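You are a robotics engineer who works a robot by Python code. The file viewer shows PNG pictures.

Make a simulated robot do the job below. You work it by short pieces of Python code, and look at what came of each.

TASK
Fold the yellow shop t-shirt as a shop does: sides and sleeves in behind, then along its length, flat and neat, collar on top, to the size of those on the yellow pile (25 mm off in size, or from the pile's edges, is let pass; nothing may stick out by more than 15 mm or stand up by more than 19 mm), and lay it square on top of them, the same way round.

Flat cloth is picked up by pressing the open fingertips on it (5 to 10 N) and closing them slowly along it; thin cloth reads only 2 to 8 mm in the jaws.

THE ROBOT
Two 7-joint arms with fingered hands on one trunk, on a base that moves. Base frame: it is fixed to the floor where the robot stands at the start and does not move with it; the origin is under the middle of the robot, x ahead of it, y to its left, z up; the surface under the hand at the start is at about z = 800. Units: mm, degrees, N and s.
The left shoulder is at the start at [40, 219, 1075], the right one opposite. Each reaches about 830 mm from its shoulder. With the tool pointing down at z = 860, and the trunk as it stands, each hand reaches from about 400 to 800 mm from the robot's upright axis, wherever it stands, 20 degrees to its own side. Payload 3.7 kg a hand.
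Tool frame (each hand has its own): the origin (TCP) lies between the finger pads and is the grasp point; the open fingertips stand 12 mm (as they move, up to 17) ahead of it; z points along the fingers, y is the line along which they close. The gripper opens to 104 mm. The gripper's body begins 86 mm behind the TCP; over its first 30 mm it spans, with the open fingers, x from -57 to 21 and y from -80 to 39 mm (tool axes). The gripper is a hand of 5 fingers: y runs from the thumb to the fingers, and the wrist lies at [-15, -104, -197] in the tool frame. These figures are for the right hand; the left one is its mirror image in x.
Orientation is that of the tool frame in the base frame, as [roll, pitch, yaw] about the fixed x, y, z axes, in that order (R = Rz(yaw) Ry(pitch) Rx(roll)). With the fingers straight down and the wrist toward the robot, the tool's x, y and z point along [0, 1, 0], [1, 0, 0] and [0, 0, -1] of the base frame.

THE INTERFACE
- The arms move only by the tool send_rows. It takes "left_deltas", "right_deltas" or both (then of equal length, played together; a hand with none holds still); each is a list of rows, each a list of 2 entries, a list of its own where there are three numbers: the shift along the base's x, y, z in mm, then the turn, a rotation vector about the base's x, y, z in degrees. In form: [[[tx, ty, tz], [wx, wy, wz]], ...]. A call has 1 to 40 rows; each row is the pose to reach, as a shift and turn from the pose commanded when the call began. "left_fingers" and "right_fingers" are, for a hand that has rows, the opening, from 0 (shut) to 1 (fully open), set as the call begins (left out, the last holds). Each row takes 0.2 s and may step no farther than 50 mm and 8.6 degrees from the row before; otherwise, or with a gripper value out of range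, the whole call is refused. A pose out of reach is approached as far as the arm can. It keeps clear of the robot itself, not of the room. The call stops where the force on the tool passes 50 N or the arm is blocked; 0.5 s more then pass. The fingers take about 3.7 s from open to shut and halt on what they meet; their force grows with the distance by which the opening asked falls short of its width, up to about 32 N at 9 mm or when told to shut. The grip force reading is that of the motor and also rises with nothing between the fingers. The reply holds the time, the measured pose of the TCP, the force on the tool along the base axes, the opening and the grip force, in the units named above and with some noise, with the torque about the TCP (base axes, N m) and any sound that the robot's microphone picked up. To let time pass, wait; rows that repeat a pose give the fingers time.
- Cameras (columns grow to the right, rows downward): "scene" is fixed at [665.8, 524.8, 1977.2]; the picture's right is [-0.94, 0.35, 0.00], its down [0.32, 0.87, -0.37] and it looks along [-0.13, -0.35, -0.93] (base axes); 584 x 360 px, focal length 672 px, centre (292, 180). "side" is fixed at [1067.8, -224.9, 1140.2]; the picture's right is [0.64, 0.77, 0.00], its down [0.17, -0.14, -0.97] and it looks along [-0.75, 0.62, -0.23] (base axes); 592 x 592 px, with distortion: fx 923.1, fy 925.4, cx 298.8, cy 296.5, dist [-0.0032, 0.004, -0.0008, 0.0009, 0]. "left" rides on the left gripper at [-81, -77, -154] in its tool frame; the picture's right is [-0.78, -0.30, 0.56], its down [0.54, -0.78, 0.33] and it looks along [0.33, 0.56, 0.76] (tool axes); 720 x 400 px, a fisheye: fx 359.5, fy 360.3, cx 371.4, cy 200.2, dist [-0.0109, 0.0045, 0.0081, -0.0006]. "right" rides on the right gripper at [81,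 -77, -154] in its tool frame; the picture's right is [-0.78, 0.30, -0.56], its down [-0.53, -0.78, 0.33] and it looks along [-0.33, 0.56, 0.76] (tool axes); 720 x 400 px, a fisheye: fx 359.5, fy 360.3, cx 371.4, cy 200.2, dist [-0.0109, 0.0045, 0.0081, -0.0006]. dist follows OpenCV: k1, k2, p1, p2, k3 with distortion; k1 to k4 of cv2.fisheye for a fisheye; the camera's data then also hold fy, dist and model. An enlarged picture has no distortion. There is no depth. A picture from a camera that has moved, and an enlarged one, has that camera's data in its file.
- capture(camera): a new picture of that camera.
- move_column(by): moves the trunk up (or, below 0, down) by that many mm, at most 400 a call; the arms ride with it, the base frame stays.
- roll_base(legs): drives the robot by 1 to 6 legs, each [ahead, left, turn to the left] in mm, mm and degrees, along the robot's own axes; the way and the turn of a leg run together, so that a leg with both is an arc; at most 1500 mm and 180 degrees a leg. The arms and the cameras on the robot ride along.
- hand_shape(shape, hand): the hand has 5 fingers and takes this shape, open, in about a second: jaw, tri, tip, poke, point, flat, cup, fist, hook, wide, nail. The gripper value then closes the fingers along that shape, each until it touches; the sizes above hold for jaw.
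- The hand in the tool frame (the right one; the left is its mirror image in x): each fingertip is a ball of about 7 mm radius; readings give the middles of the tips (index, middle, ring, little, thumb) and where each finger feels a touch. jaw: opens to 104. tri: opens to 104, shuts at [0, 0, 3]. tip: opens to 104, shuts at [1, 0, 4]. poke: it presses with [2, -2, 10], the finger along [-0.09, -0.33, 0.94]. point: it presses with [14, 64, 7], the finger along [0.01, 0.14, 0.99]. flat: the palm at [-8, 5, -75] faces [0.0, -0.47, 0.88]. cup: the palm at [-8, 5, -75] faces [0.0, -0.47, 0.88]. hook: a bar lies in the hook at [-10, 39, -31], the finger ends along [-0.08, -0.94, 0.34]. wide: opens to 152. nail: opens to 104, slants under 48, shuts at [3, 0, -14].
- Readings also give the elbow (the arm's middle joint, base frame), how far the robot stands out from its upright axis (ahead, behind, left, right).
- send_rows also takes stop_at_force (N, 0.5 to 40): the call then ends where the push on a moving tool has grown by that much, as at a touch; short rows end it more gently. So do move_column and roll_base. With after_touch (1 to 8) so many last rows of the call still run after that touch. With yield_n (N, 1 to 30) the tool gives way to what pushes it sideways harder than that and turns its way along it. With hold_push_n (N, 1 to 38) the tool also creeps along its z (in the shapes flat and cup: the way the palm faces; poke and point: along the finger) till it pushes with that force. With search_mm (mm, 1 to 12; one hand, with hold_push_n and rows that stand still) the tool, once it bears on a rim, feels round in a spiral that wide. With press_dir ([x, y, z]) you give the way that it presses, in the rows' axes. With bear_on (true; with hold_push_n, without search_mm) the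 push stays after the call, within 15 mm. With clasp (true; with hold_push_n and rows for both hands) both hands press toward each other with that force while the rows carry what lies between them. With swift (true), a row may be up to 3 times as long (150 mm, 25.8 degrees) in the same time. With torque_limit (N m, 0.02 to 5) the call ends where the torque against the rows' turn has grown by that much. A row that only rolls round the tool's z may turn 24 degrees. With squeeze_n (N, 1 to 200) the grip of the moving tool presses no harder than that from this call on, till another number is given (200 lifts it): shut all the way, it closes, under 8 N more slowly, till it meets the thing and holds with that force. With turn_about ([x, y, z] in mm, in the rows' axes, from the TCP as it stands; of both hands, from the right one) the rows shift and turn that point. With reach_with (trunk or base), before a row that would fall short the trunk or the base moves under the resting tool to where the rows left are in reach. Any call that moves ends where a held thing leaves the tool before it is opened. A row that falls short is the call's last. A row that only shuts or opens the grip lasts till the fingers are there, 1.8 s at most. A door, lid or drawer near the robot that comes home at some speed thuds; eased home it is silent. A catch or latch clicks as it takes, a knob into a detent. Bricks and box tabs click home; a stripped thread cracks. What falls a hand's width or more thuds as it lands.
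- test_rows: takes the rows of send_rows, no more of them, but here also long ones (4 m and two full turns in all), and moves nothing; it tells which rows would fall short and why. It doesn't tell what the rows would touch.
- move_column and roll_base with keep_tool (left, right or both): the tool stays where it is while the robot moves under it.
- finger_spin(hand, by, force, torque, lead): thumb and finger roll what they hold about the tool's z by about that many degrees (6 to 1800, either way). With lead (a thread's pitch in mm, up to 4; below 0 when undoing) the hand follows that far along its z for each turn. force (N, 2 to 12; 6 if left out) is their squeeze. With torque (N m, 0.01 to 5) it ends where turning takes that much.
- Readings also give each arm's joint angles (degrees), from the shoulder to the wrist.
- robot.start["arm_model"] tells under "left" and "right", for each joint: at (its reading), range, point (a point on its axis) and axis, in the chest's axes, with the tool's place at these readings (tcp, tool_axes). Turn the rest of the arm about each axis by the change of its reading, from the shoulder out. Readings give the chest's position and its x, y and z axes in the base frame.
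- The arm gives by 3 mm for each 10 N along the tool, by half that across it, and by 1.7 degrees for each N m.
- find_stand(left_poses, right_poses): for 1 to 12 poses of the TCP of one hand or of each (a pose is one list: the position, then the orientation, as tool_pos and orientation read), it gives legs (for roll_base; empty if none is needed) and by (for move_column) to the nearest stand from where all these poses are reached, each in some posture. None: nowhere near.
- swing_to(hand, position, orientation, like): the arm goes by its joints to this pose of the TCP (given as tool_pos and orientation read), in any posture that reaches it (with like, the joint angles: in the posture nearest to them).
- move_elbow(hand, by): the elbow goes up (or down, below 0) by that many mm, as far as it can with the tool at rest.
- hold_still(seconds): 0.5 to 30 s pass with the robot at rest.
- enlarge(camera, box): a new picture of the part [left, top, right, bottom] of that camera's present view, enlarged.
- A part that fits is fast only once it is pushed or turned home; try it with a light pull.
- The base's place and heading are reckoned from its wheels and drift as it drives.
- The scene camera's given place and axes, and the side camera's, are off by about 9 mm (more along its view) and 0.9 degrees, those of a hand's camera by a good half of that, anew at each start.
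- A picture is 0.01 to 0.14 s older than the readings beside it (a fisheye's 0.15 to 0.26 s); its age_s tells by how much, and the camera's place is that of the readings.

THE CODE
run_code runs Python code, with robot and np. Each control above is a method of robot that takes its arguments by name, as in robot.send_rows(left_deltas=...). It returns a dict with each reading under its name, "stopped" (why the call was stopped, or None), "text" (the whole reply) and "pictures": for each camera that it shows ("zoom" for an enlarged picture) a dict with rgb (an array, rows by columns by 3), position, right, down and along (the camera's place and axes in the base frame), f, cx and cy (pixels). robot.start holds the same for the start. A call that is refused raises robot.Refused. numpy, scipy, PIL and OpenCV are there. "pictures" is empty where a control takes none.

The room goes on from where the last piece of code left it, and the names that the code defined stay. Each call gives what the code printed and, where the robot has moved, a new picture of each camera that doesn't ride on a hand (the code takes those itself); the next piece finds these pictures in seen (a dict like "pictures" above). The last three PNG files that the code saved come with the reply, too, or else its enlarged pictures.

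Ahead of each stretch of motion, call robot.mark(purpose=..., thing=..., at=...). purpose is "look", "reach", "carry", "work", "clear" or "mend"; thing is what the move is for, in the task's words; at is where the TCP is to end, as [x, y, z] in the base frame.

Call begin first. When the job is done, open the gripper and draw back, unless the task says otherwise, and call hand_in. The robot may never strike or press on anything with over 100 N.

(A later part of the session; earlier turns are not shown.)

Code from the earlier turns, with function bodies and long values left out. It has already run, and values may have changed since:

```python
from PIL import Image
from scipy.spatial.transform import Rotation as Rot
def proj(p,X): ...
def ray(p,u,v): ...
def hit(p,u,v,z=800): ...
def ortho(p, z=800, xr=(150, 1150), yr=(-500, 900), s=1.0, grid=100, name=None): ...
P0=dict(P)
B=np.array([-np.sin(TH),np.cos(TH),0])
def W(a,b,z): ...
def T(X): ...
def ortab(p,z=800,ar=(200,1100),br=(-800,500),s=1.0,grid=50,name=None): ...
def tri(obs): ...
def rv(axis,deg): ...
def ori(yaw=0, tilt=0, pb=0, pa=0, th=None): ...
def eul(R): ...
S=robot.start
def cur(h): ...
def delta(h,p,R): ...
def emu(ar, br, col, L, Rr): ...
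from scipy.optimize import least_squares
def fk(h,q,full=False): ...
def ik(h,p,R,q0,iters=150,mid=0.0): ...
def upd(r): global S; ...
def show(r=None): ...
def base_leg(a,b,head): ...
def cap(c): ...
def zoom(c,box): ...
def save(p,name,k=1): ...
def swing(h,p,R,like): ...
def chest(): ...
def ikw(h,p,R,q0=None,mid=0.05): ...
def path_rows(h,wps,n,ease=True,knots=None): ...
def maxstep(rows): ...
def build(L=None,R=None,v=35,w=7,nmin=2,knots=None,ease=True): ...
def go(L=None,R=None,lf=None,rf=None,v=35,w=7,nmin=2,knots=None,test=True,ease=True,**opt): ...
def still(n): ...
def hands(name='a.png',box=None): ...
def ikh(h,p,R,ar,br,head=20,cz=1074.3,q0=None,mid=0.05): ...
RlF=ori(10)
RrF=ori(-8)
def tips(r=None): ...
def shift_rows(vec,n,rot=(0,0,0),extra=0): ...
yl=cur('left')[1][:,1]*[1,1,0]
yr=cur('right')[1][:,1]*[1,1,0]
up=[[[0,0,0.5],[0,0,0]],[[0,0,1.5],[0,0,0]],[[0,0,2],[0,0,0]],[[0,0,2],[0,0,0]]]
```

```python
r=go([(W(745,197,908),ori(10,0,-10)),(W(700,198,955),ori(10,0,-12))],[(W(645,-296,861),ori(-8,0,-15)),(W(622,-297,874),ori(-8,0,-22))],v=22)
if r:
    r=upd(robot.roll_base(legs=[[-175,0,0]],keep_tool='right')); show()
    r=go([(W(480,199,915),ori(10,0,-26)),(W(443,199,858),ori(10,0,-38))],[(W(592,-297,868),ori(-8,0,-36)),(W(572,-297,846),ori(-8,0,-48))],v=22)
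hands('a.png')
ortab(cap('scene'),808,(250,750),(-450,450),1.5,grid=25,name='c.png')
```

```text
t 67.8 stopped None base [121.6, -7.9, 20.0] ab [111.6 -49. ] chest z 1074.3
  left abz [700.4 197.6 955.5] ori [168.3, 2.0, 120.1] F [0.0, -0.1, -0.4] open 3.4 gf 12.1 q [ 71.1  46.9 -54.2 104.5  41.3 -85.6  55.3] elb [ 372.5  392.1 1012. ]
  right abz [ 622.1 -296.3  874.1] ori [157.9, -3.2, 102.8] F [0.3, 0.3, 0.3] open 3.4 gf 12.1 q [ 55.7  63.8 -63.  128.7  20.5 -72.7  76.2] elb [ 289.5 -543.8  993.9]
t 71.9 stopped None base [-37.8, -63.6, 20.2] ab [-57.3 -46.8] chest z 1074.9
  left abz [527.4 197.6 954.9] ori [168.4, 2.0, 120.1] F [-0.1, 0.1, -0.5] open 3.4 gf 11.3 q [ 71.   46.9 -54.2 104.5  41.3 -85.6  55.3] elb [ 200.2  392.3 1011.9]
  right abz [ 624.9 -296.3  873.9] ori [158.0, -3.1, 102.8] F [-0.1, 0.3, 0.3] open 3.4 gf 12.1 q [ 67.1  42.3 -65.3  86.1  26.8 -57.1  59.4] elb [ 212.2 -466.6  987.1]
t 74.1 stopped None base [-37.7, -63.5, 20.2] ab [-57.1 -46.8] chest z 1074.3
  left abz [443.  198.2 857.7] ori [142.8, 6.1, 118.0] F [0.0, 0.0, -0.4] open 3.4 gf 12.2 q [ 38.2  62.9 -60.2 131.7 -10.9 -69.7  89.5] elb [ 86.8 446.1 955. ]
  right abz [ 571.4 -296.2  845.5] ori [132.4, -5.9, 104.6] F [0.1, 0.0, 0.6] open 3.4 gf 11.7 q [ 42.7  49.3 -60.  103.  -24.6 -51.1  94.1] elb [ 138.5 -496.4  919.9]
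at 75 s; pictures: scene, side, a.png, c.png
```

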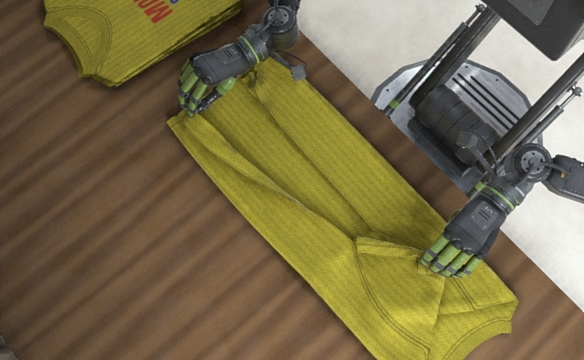

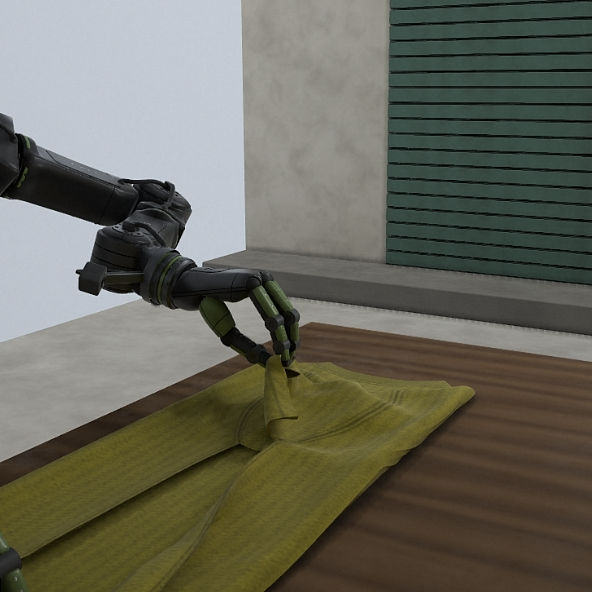

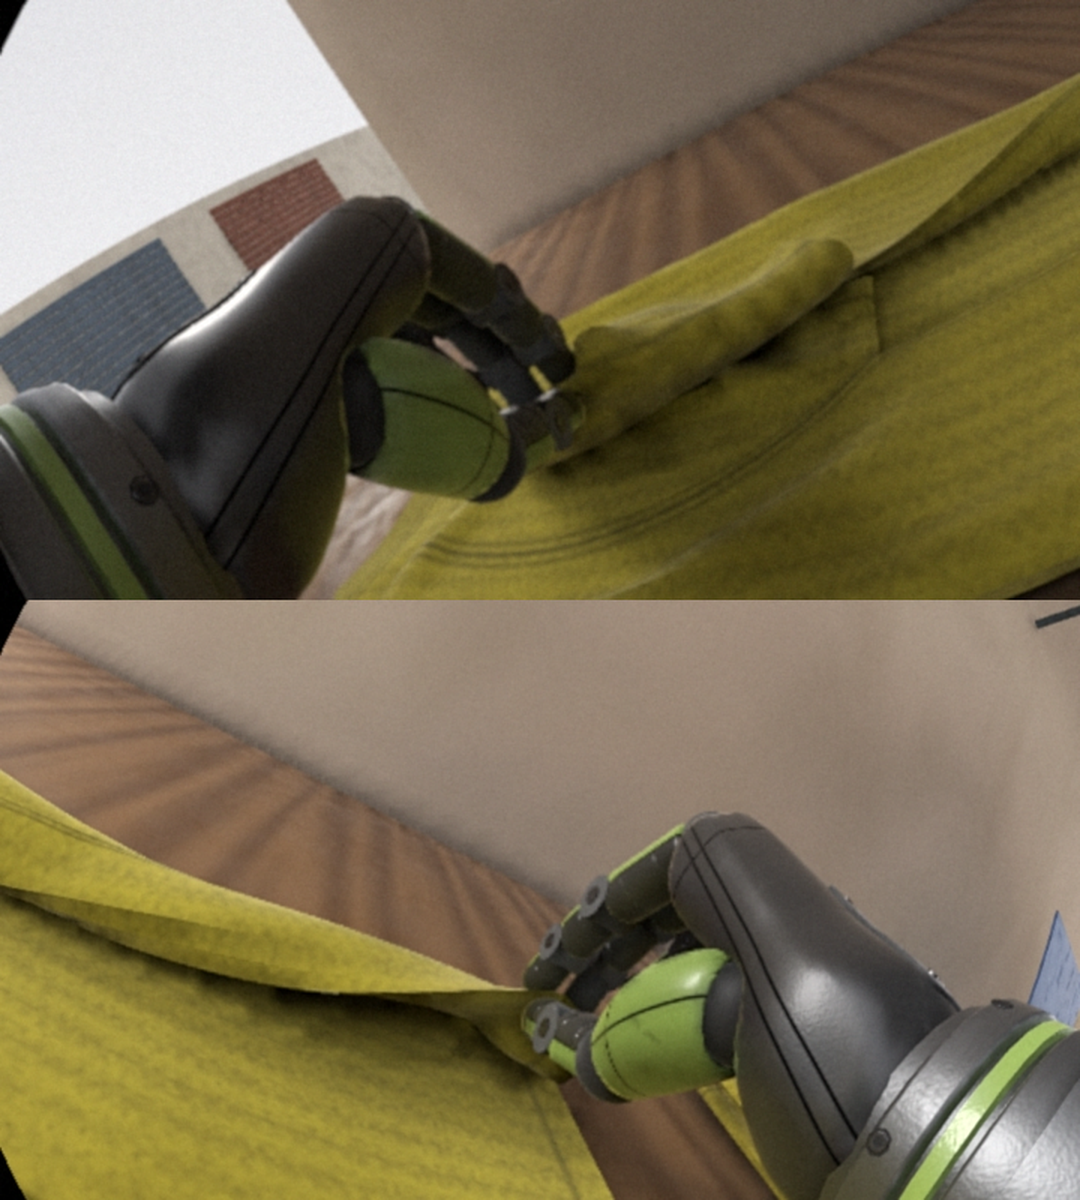

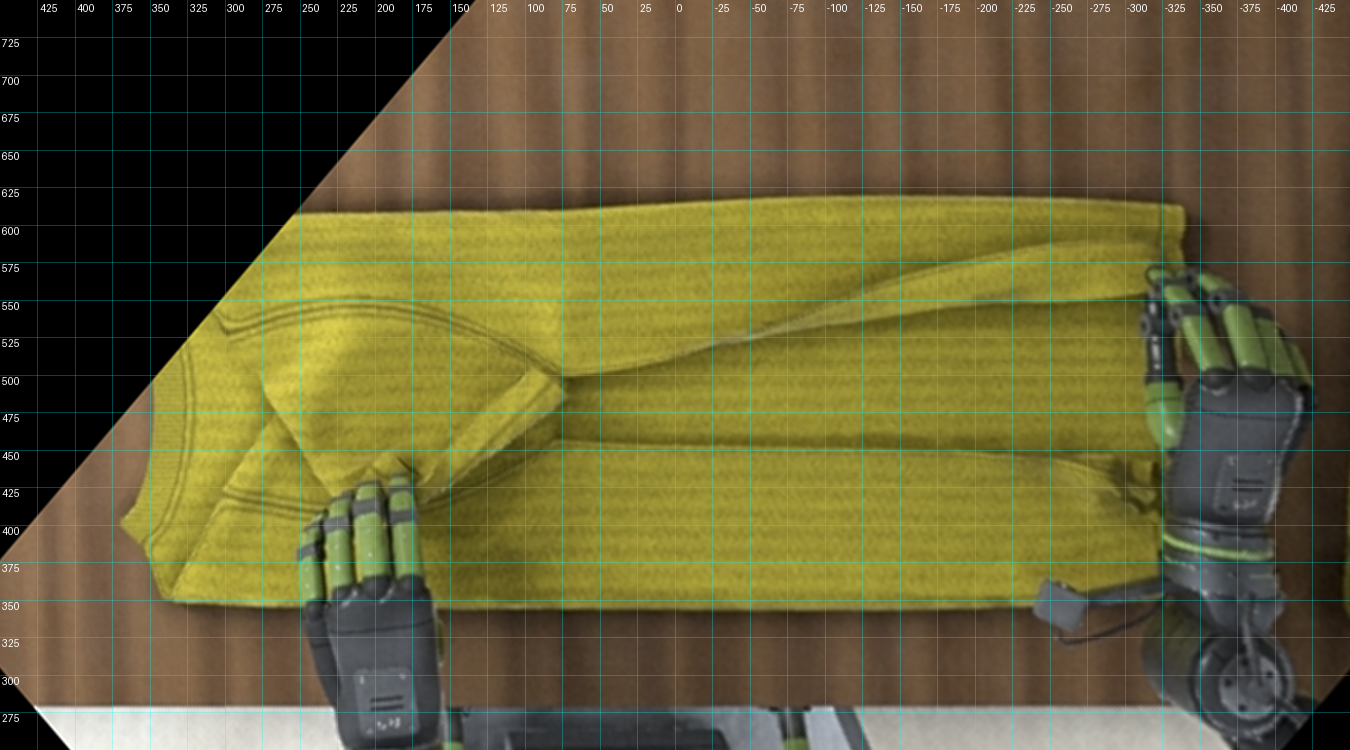

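```python
r=go([(W(441,199,846),ori(10,0,-50))],[(W(567,-297,838),ori(-8,0,-53))],v=10,w=4)
if r:
    robot.mark(purpose='clear',thing='yellow t-shirt, far side',at=list(map(float,W(345,199,900))))
    pl0,Rl0=cur('left'); pr0,Rr0=cur('right')
    r=go([(pl0+[0,0,1],Rl0),(W(415,199,842),ori(10,0,-37)),(W(383,199,837),ori(10,0,-22)),(W(355,199,843),ori(8,0,-10)),(W(345,199,905),ori(5,0,-3))],
     [(pr0+[0,0,1],Rr0),(W(540,-297,835),ori(-8,0,-42)),(W(510,-297,829),ori(-8,0,-27)),(W(484,-297,842),ori(-6,0,-14)),(W(470,-297,905),ori(-3,0,-3))],
     lf=0.22,rf=0.22,knots=[0.13,0.35,0.55,0.75,1],nmin=18)
hands('a.png')
ortab(zoom('scene',[140,30,560,360]),808,(250,750),(-450,450),1.5,grid=25,name='c.png')
save(zoom('side',[150,280,500,592]),'b.png',1.7)
```

```text
t 76.8 stopped None base [-37.7, -63.5, 20.2] ab [-57.1 -46.8] chest z 1074.3
  left abz [441.8 199.2 847.2] ori [130.0, 7.6, 116.6] F [0.0, 0.2, -0.4] open 3.6 gf 12.1 q [ 28.6  61.5 -61.7 128.2 -36.8 -67.2 102.4] elb [ 68.  441.2 933.1]
  right abz [ 567.5 -297.5  839.1] ori [127.3, -6.2, 105.3] F [0.1, 0.3, 0.6] open 3.4 gf 12.2 q [ 38.2  48.5 -58.5 101.7 -36.3 -49.9 101.2] elb [ 127.9 -493.5  905.9]
t 81.7 stopped None base [-37.7, -63.5, 20.2] ab [-57.1 -46.8] chest z 1074.8
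  left abz [344.7 198.9 905. ] ori [177.2, 0.5, 114.7] F [0.0, 0.0, -0.1] open 23.7 gf 0.0 q [ 58.   67.1 -48.4 139.2  53.4 -91.6  66.3] elb [ 103.4  457.3 1013.9]
  right abz [ 470.2 -296.5  904.9] ori [176.8, -0.3, 106.7] F [0.1, -0.2, 0.1] open 23.9 gf 0.2 q [ 67.9  55.1 -57.7 112.3  50.9 -83.1  53. ] elb [ 167.3 -517.4 1012. ]
at 82 s; pictures: scene, side, a.png, c.png, b.png
```

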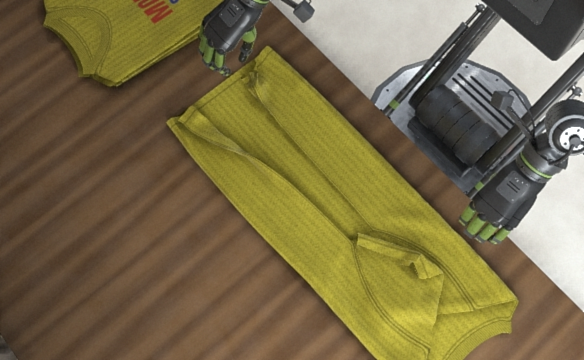

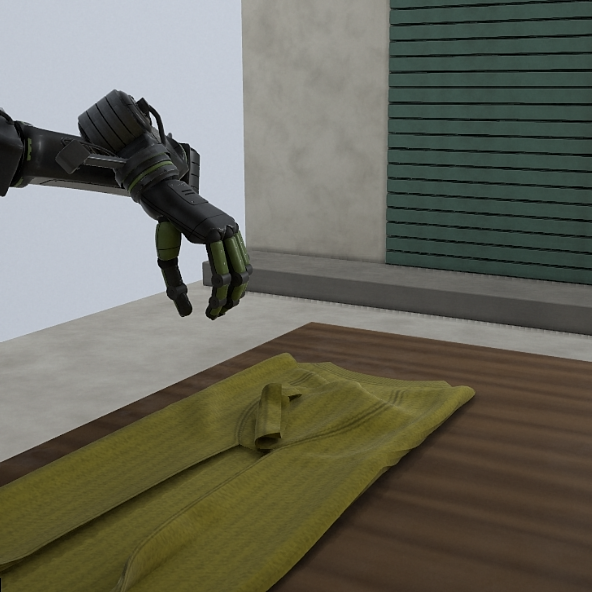

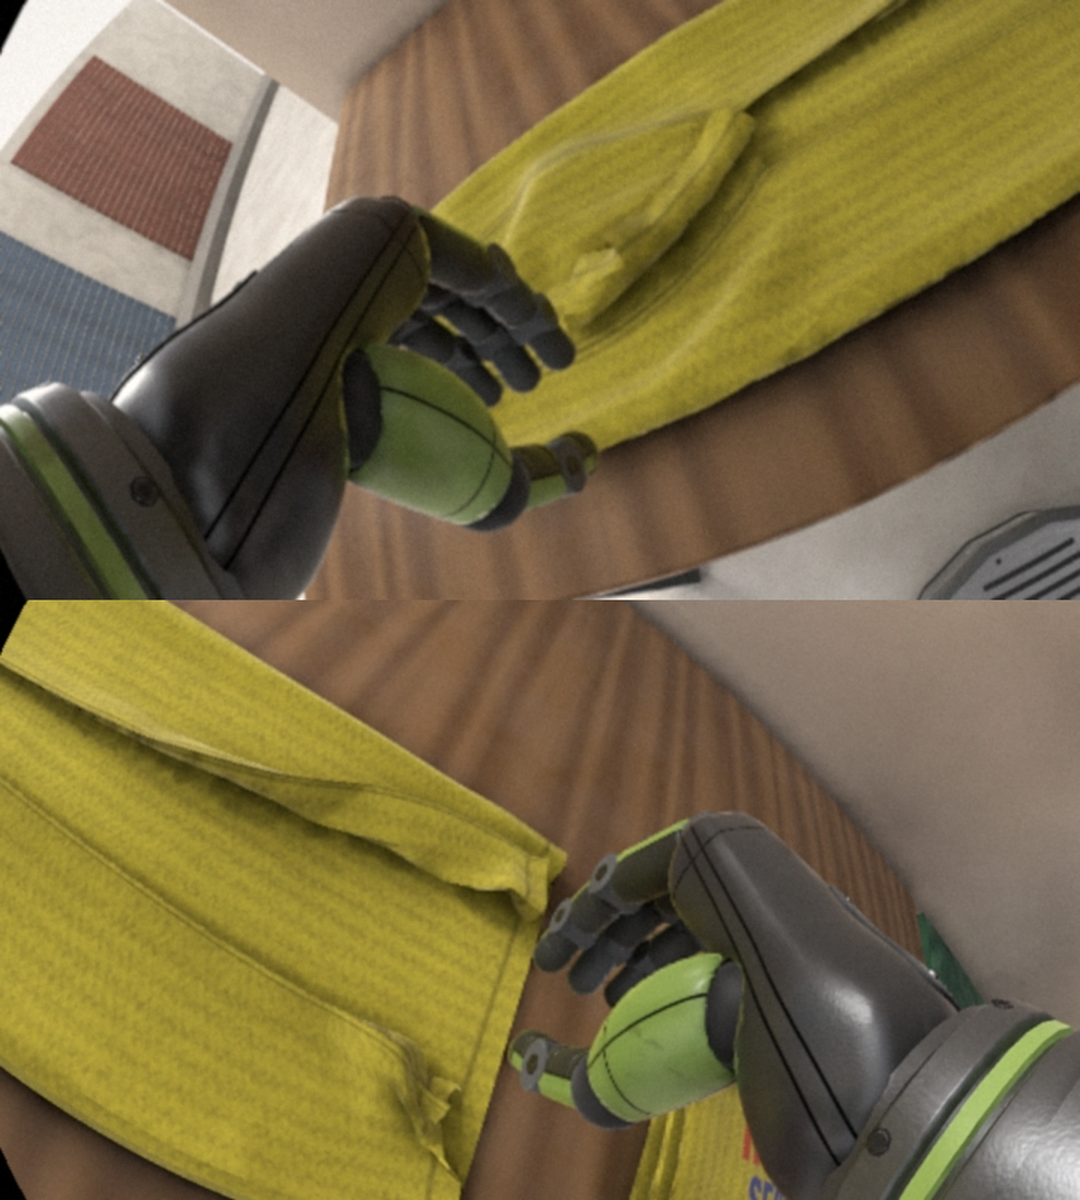

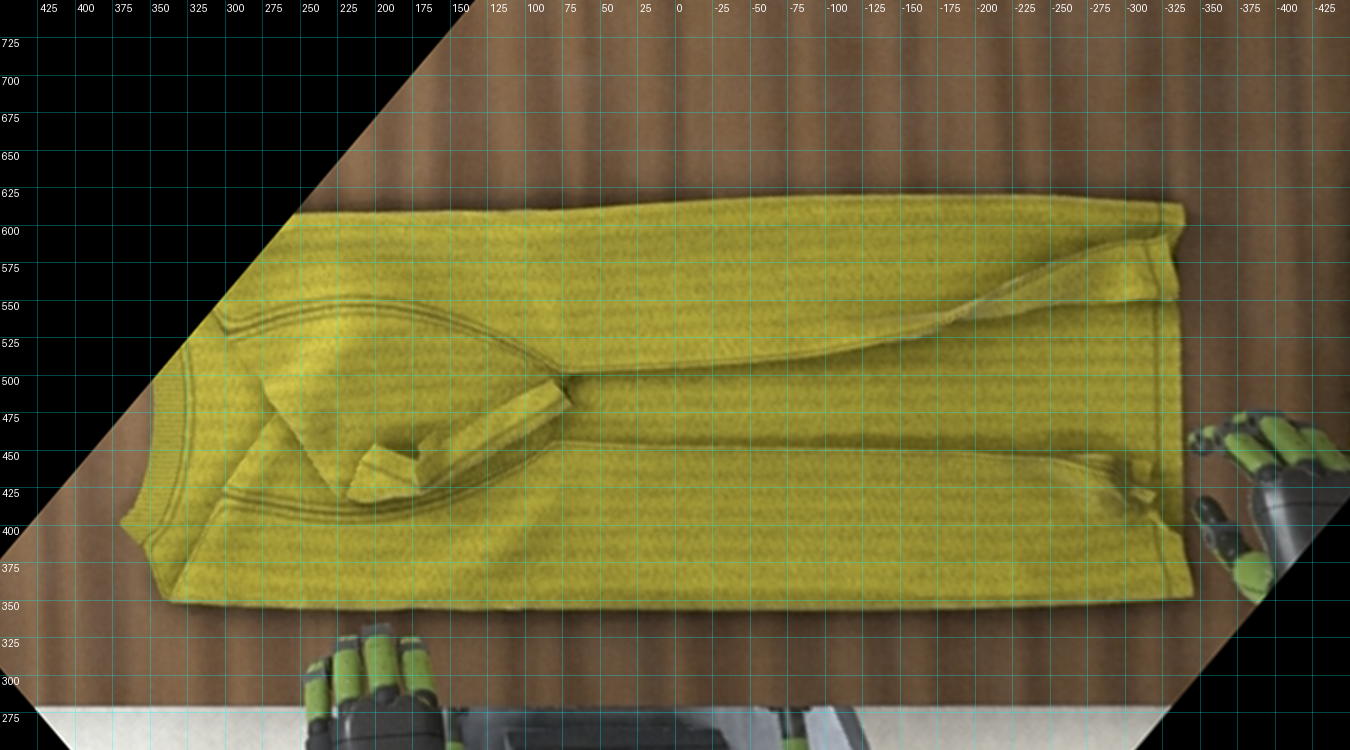

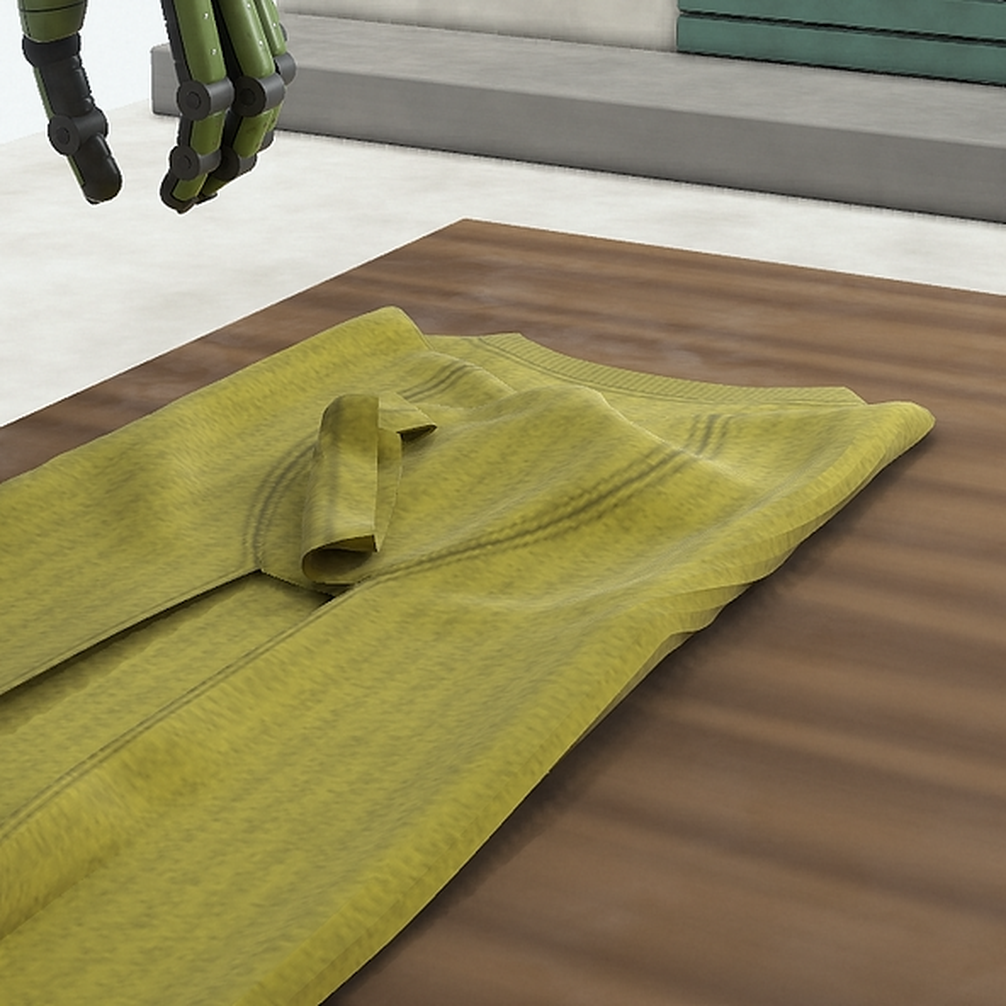

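```python
sc=P0['scene']; sd=P0['side']
cor=[((402.5,199.5),(166,434)),((487.5,224.5),(181,382)),((391,223),(214,438)),((515,333),(326,361)),((258,328),(508,511)),((232,335),(557,531)),((468,333),(355,381))]
Xs=np.array([hit(sc,*c[0],803) for c in cor]); Us=np.array([c[1] for c in cor],float)
def adj(p,x):
    Rm=Rot.from_rotvec(x[:3],degrees=True).as_matrix(); q=dict(p)
    for k in ('right','down','along'): q[k]=Rm@p[k]
    q['position']=p['position']+x[3:]; return q
fit=least_squares(lambda x:np.r_[(proj(adj(sd,x),Xs)-Us).ravel(),x[:3]/1.3,x[3:]/13],np.zeros(6)); XS=fit.x
print(XS,fit.fun[:14])
def grid_img(p,name,k=2,step=50):
    im=Image.fromarray(p['rgb']).resize((p['rgb'].shape[1]*k,p['rgb'].shape[0]*k),Image.LANCZOS); im.save(name)
Zs=adj(zoom('side',[220,330,480,480]),XS); Zc=zoom('scene',[330,215,530,345])
grid_img(Zs,'a.png'); grid_img(Zc,'b.png')
```

```text
[ -0.    0.2   0.1  18.6 -28.7   4.9] [-1.3  0.1 -0.4  1.7  0.8 -1.3  2.4  0.1  2.9 -0.7 -2.2  1.1 -2.2 -1.1]
at 82 s; pictures: a.png, b.png
```

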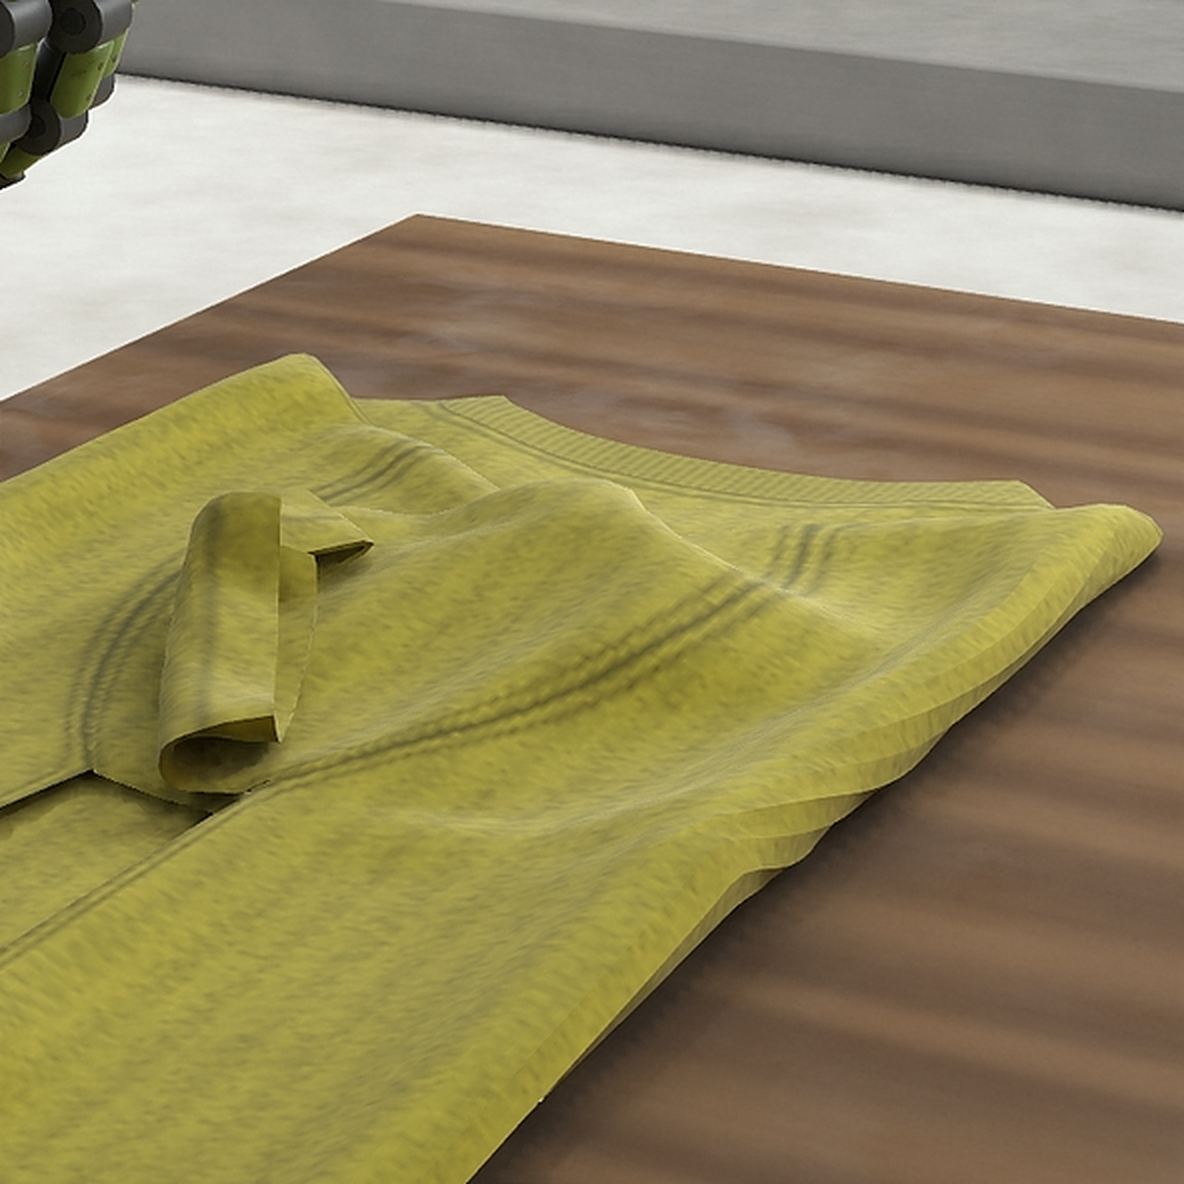

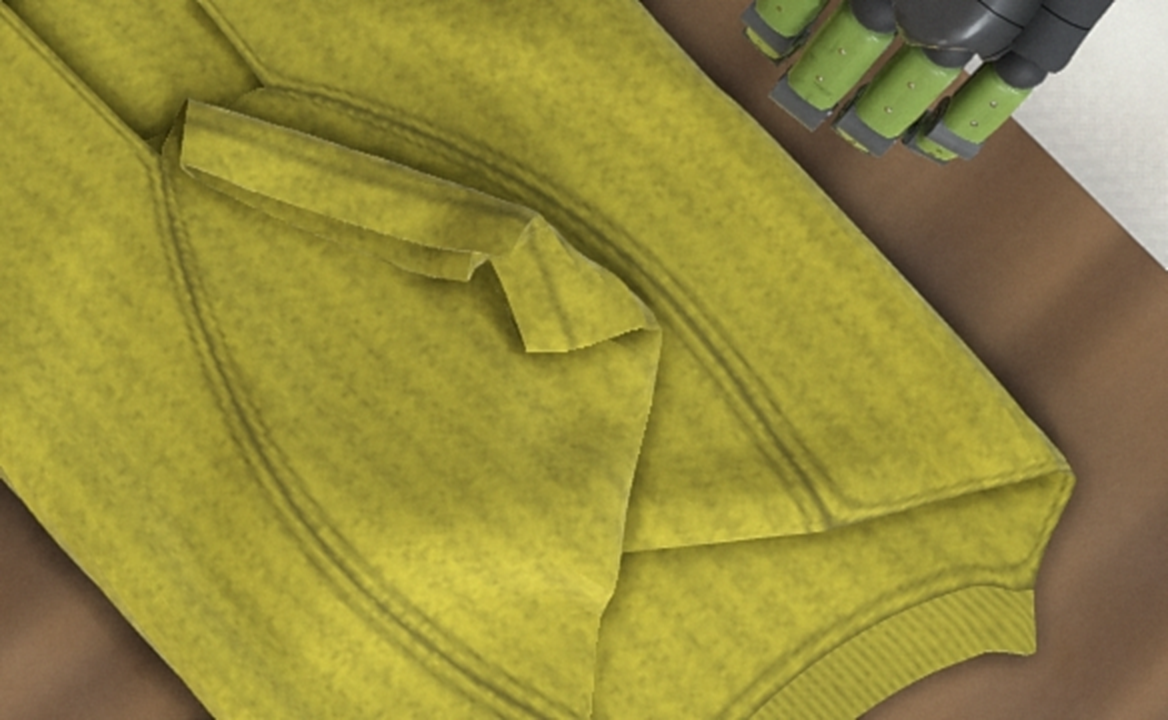

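```python
for nm,a_,b_ in [('near armpit',(90,770),(264,86)),('far armpit',(243,795),(160,155)),('low corner',(277,740),(183,168)),('tip',(373,543),(527,351)),('curl top',(240,493),(538,218)),('near shoulder roll',(303,353),(1068,468)),('collar tip',(503,396),(1035,653)),('bump',(630,490),(608,600)),('near armhole top',(430,445),(835,522))]:
    X,e=tri([(Zs,a_[0]/2,a_[1]/2),(Zc,b_[0]/2,b_[1]/2)]); print(nm,T(X),np.round(e,1))
```

```text
near armpit [458.1  82.3 806.7] [0.3 0.3]
far armpit [500.3  77.9 811. ] [0.6 0.6]
low corner [501.1  87.9 820.2] [0.6 0.6]
tip [458.2 202.3 821.5] [0.3 0.3]
curl top [433.9 176.3 838.4] [3. 3.]
near shoulder roll [355.1 338.7 818.4] [0.5 0.5]
collar tip [399.9 372.3 803.9] [0.2 0.2]
bump [491.6 273.7 819.2] [2. 2.]
near armhole top [418.3 302.6 811.2] [1.8 1.8]
at 82 s; pictures: none, as the robot has not moved
```

```python
L1=zoom('left',[250,0,620,300]); R1=zoom('right',[60,20,460,400])
ortab(L1,820,(330,640),(20,300),3,grid=20,name='a.png')
ortab(R1,820,(330,650),(-380,-80),3,grid=20,name='b.png')
```

```text
at 82 s; pictures: a.png, b.png
```

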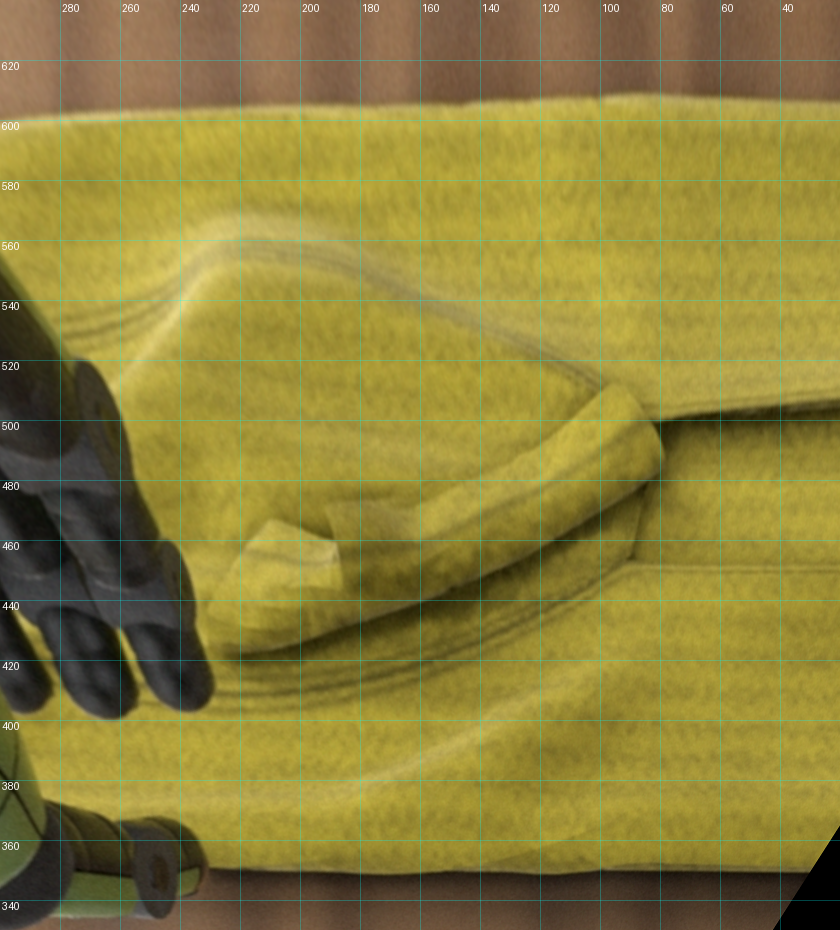

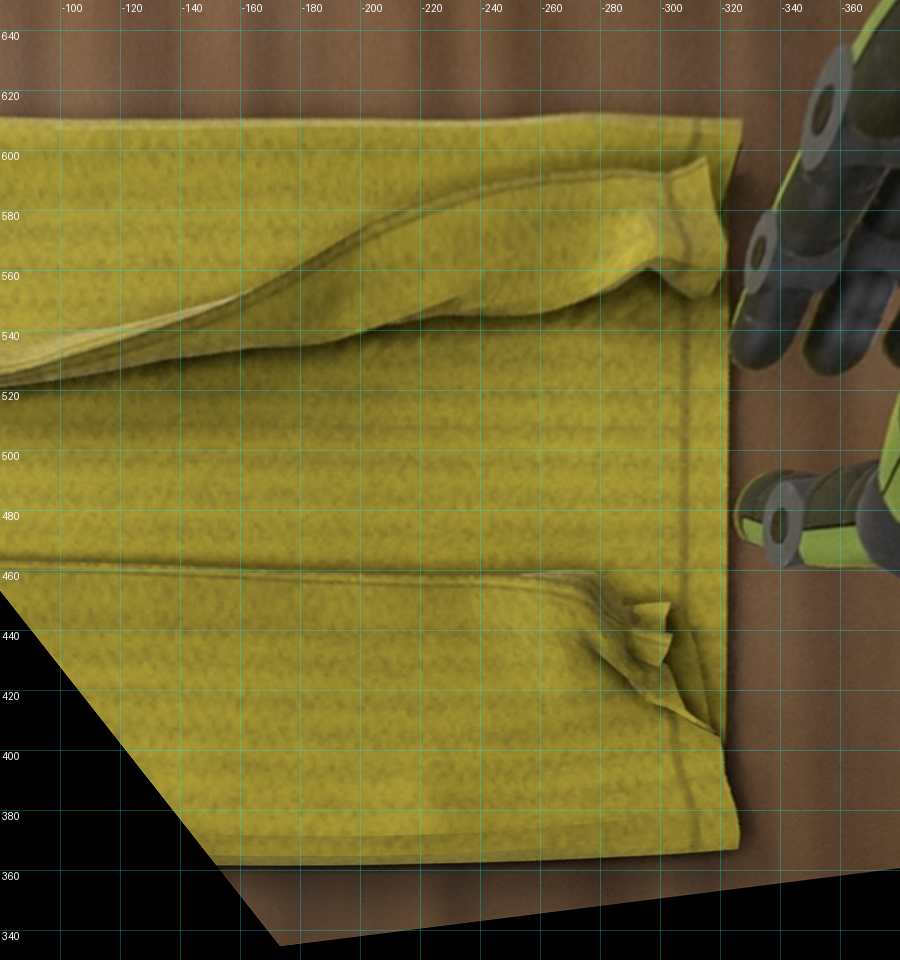

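```python
robot.mark(purpose='mend',thing='yellow t-shirt, curled sleeve hem and hem corner',at=list(map(float,W(350,142,842))))
RbL=ori(15,-18); RbR=ori(0,-18)
r=go([(W(450,178,885),RbL),(W(458,176,839),RbL)],[(W(560,-278,885),RbR),(W(568,-277,835),RbR)],lf=0.67,rf=0.67,knots=[0.65,1],nmin=10)
if r:
    r=go([(W(405,159,837),RbL),(W(358,144,839),RbL),(W(340,140,885),RbL)],[(W(510,-277,831),RbR),(W(458,-277,829),RbR),(W(445,-277,880),RbR)],knots=[0.4,0.78,1],nmin=16)
ortab(zoom('scene',[140,30,560,360]),808,(250,750),(-450,450),1.5,grid=25,name='c.png')
save(zoom('side',[150,280,500,592]),'b.png',1.7)
hands('a.png')
```

```text
t 84.1 stopped None base [-37.7, -63.5, 20.2] ab [-57.1 -46.8] chest z 1074.6
  left abz [457.3 175.9 838.8] ori [-162.0, -0.1, 124.8] F [-0.3, 0.2, 0.1] open 69.4 gf 0.0 q [ 64.8  42.3 -56.9  97.3  56.  -97.3  58.1] elb [207.  372.7 980.2]
  right abz [ 567.7 -277.6  834.2] ori [-162.0, 0.1, 110.2] F [0.3, 0.1, 0.5] open 67.1 gf 0.0 q [ 75.3  29.5 -63.3  61.1  60.6 -83.   26.4] elb [ 260.5 -406.6 1012.1]
t 87.8 stopped None base [-37.7, -63.5, 20.2] ab [-57.1 -46.8] chest z 1075.1
  left abz [340.  139.8 884.5] ori [-162.2, -0.3, 125.4] F [-0.2, 0.0, 0.1] open 69.4 gf 0.1 q [  73.8   50.2  -64.6  124.8   68.7 -104.8   81.9] elb [ 190.6  404.1 1023.9]
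  right abz [ 445.1 -276.9  880.4] ori [-162.1, -0.1, 110.2] F [0.2, 0.0, -0.1] open 67.3 gf 0.0 q [ 71.8  47.  -59.9  99.7  66.  -94.8  45. ] elb [ 202.8 -486.7 1014.2]
at 88 s; pictures: scene, side, c.png, b.png, a.png
```

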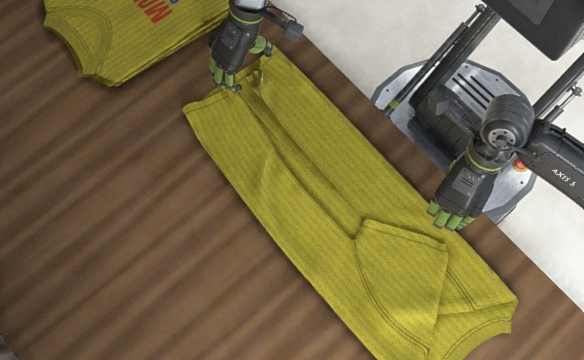

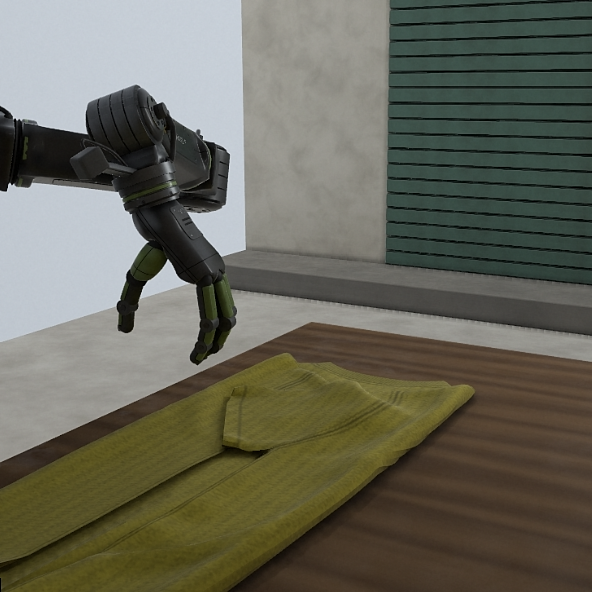

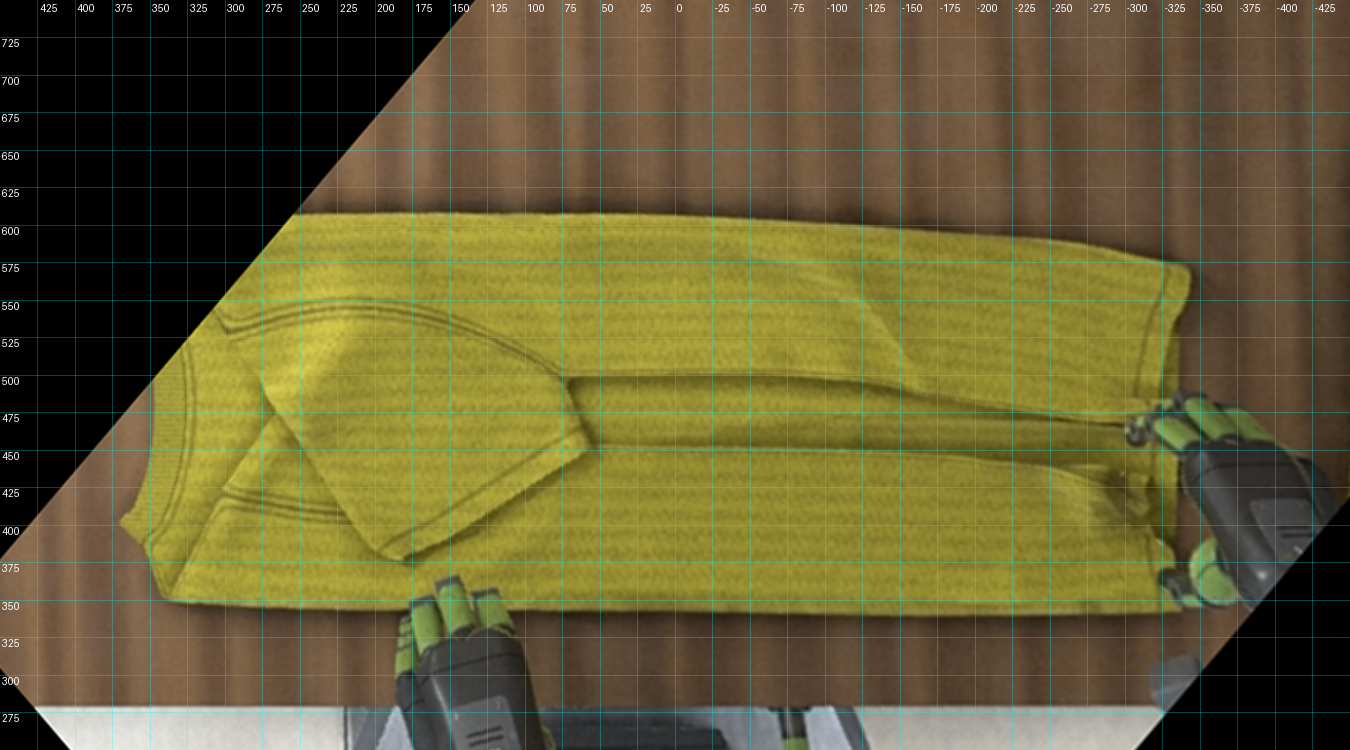

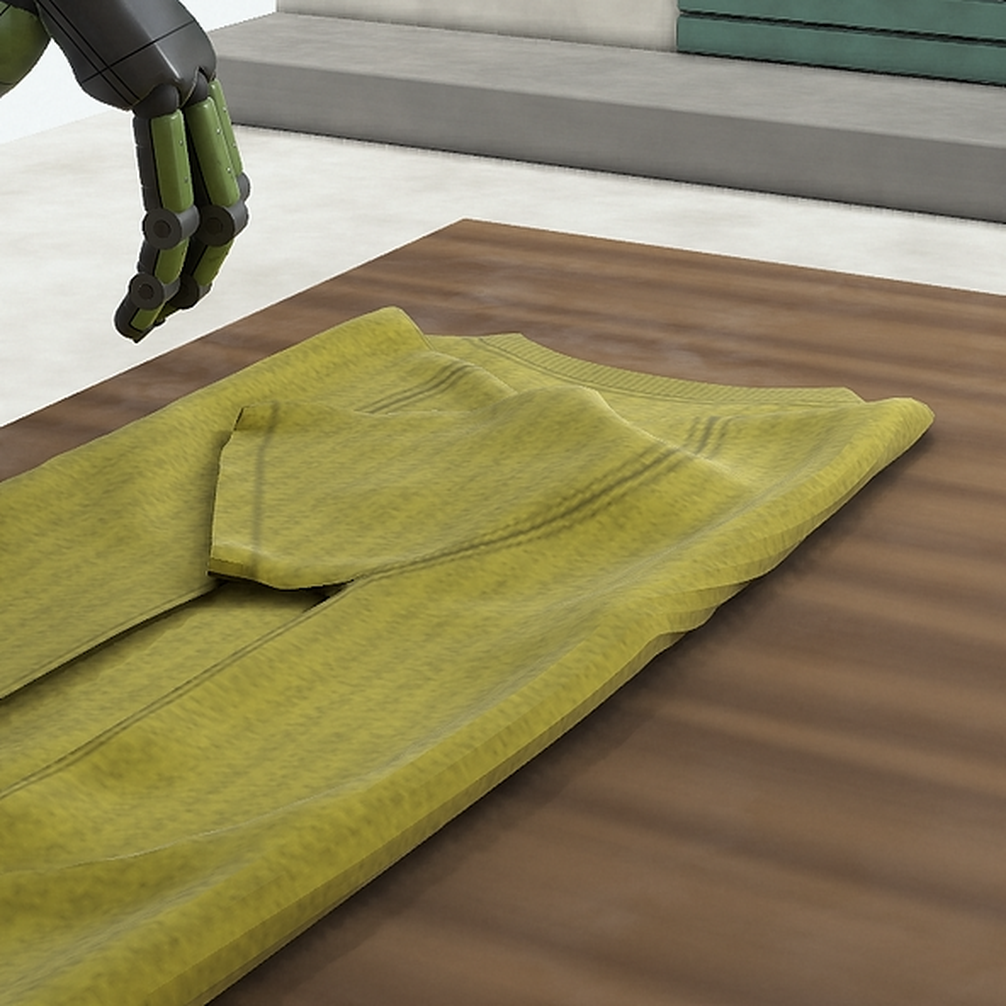

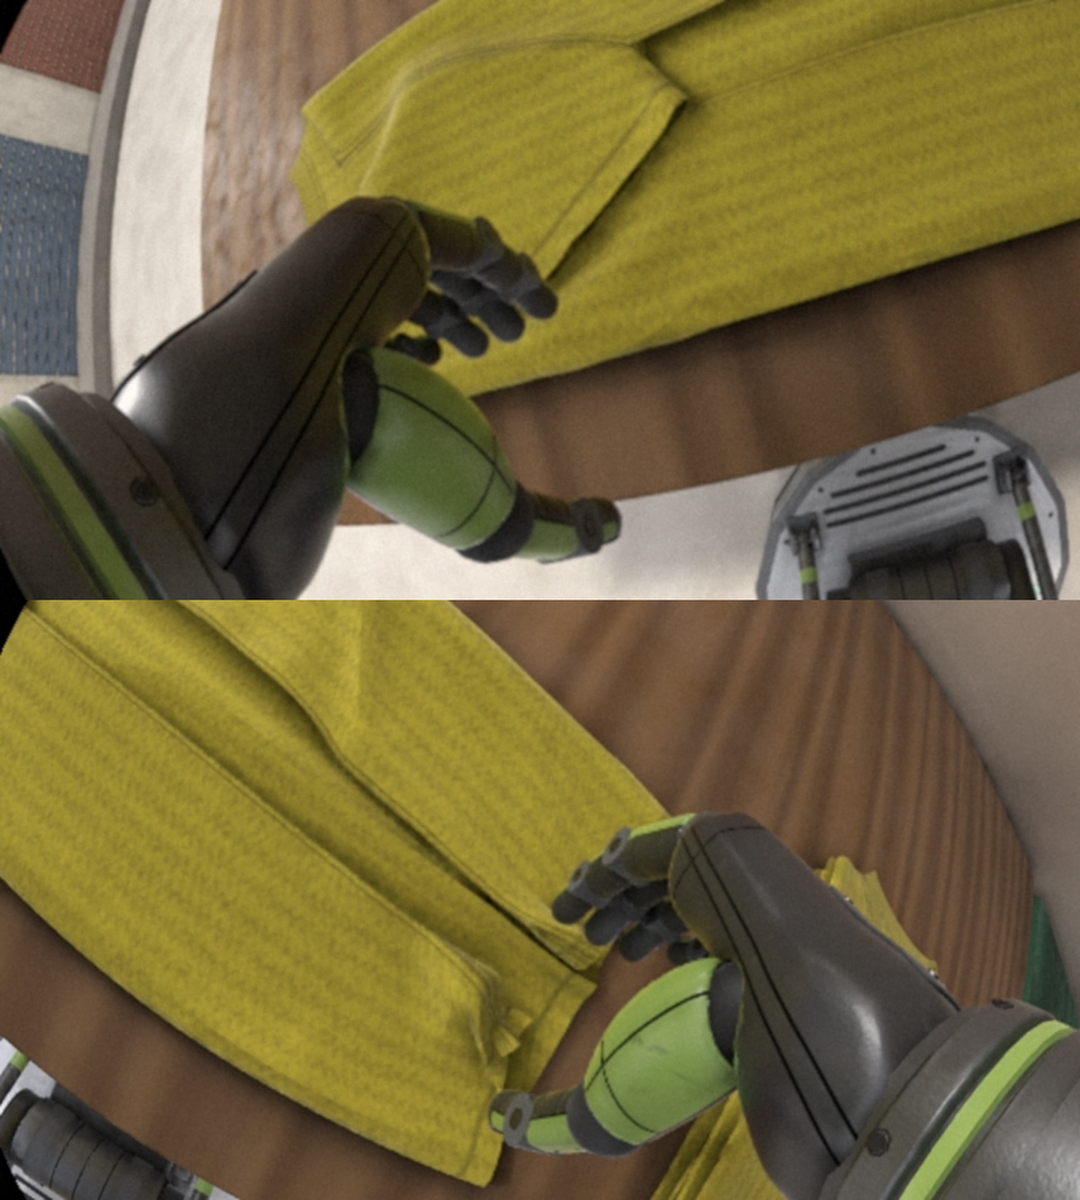

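```python
save(zoom('scene',[165,40,325,190]),'a.png',2)
R1=zoom('right',[200,100,500,400]); save(R1,'b.png',1.4)
```

```text
at 88 s; pictures: a.png, b.png
```

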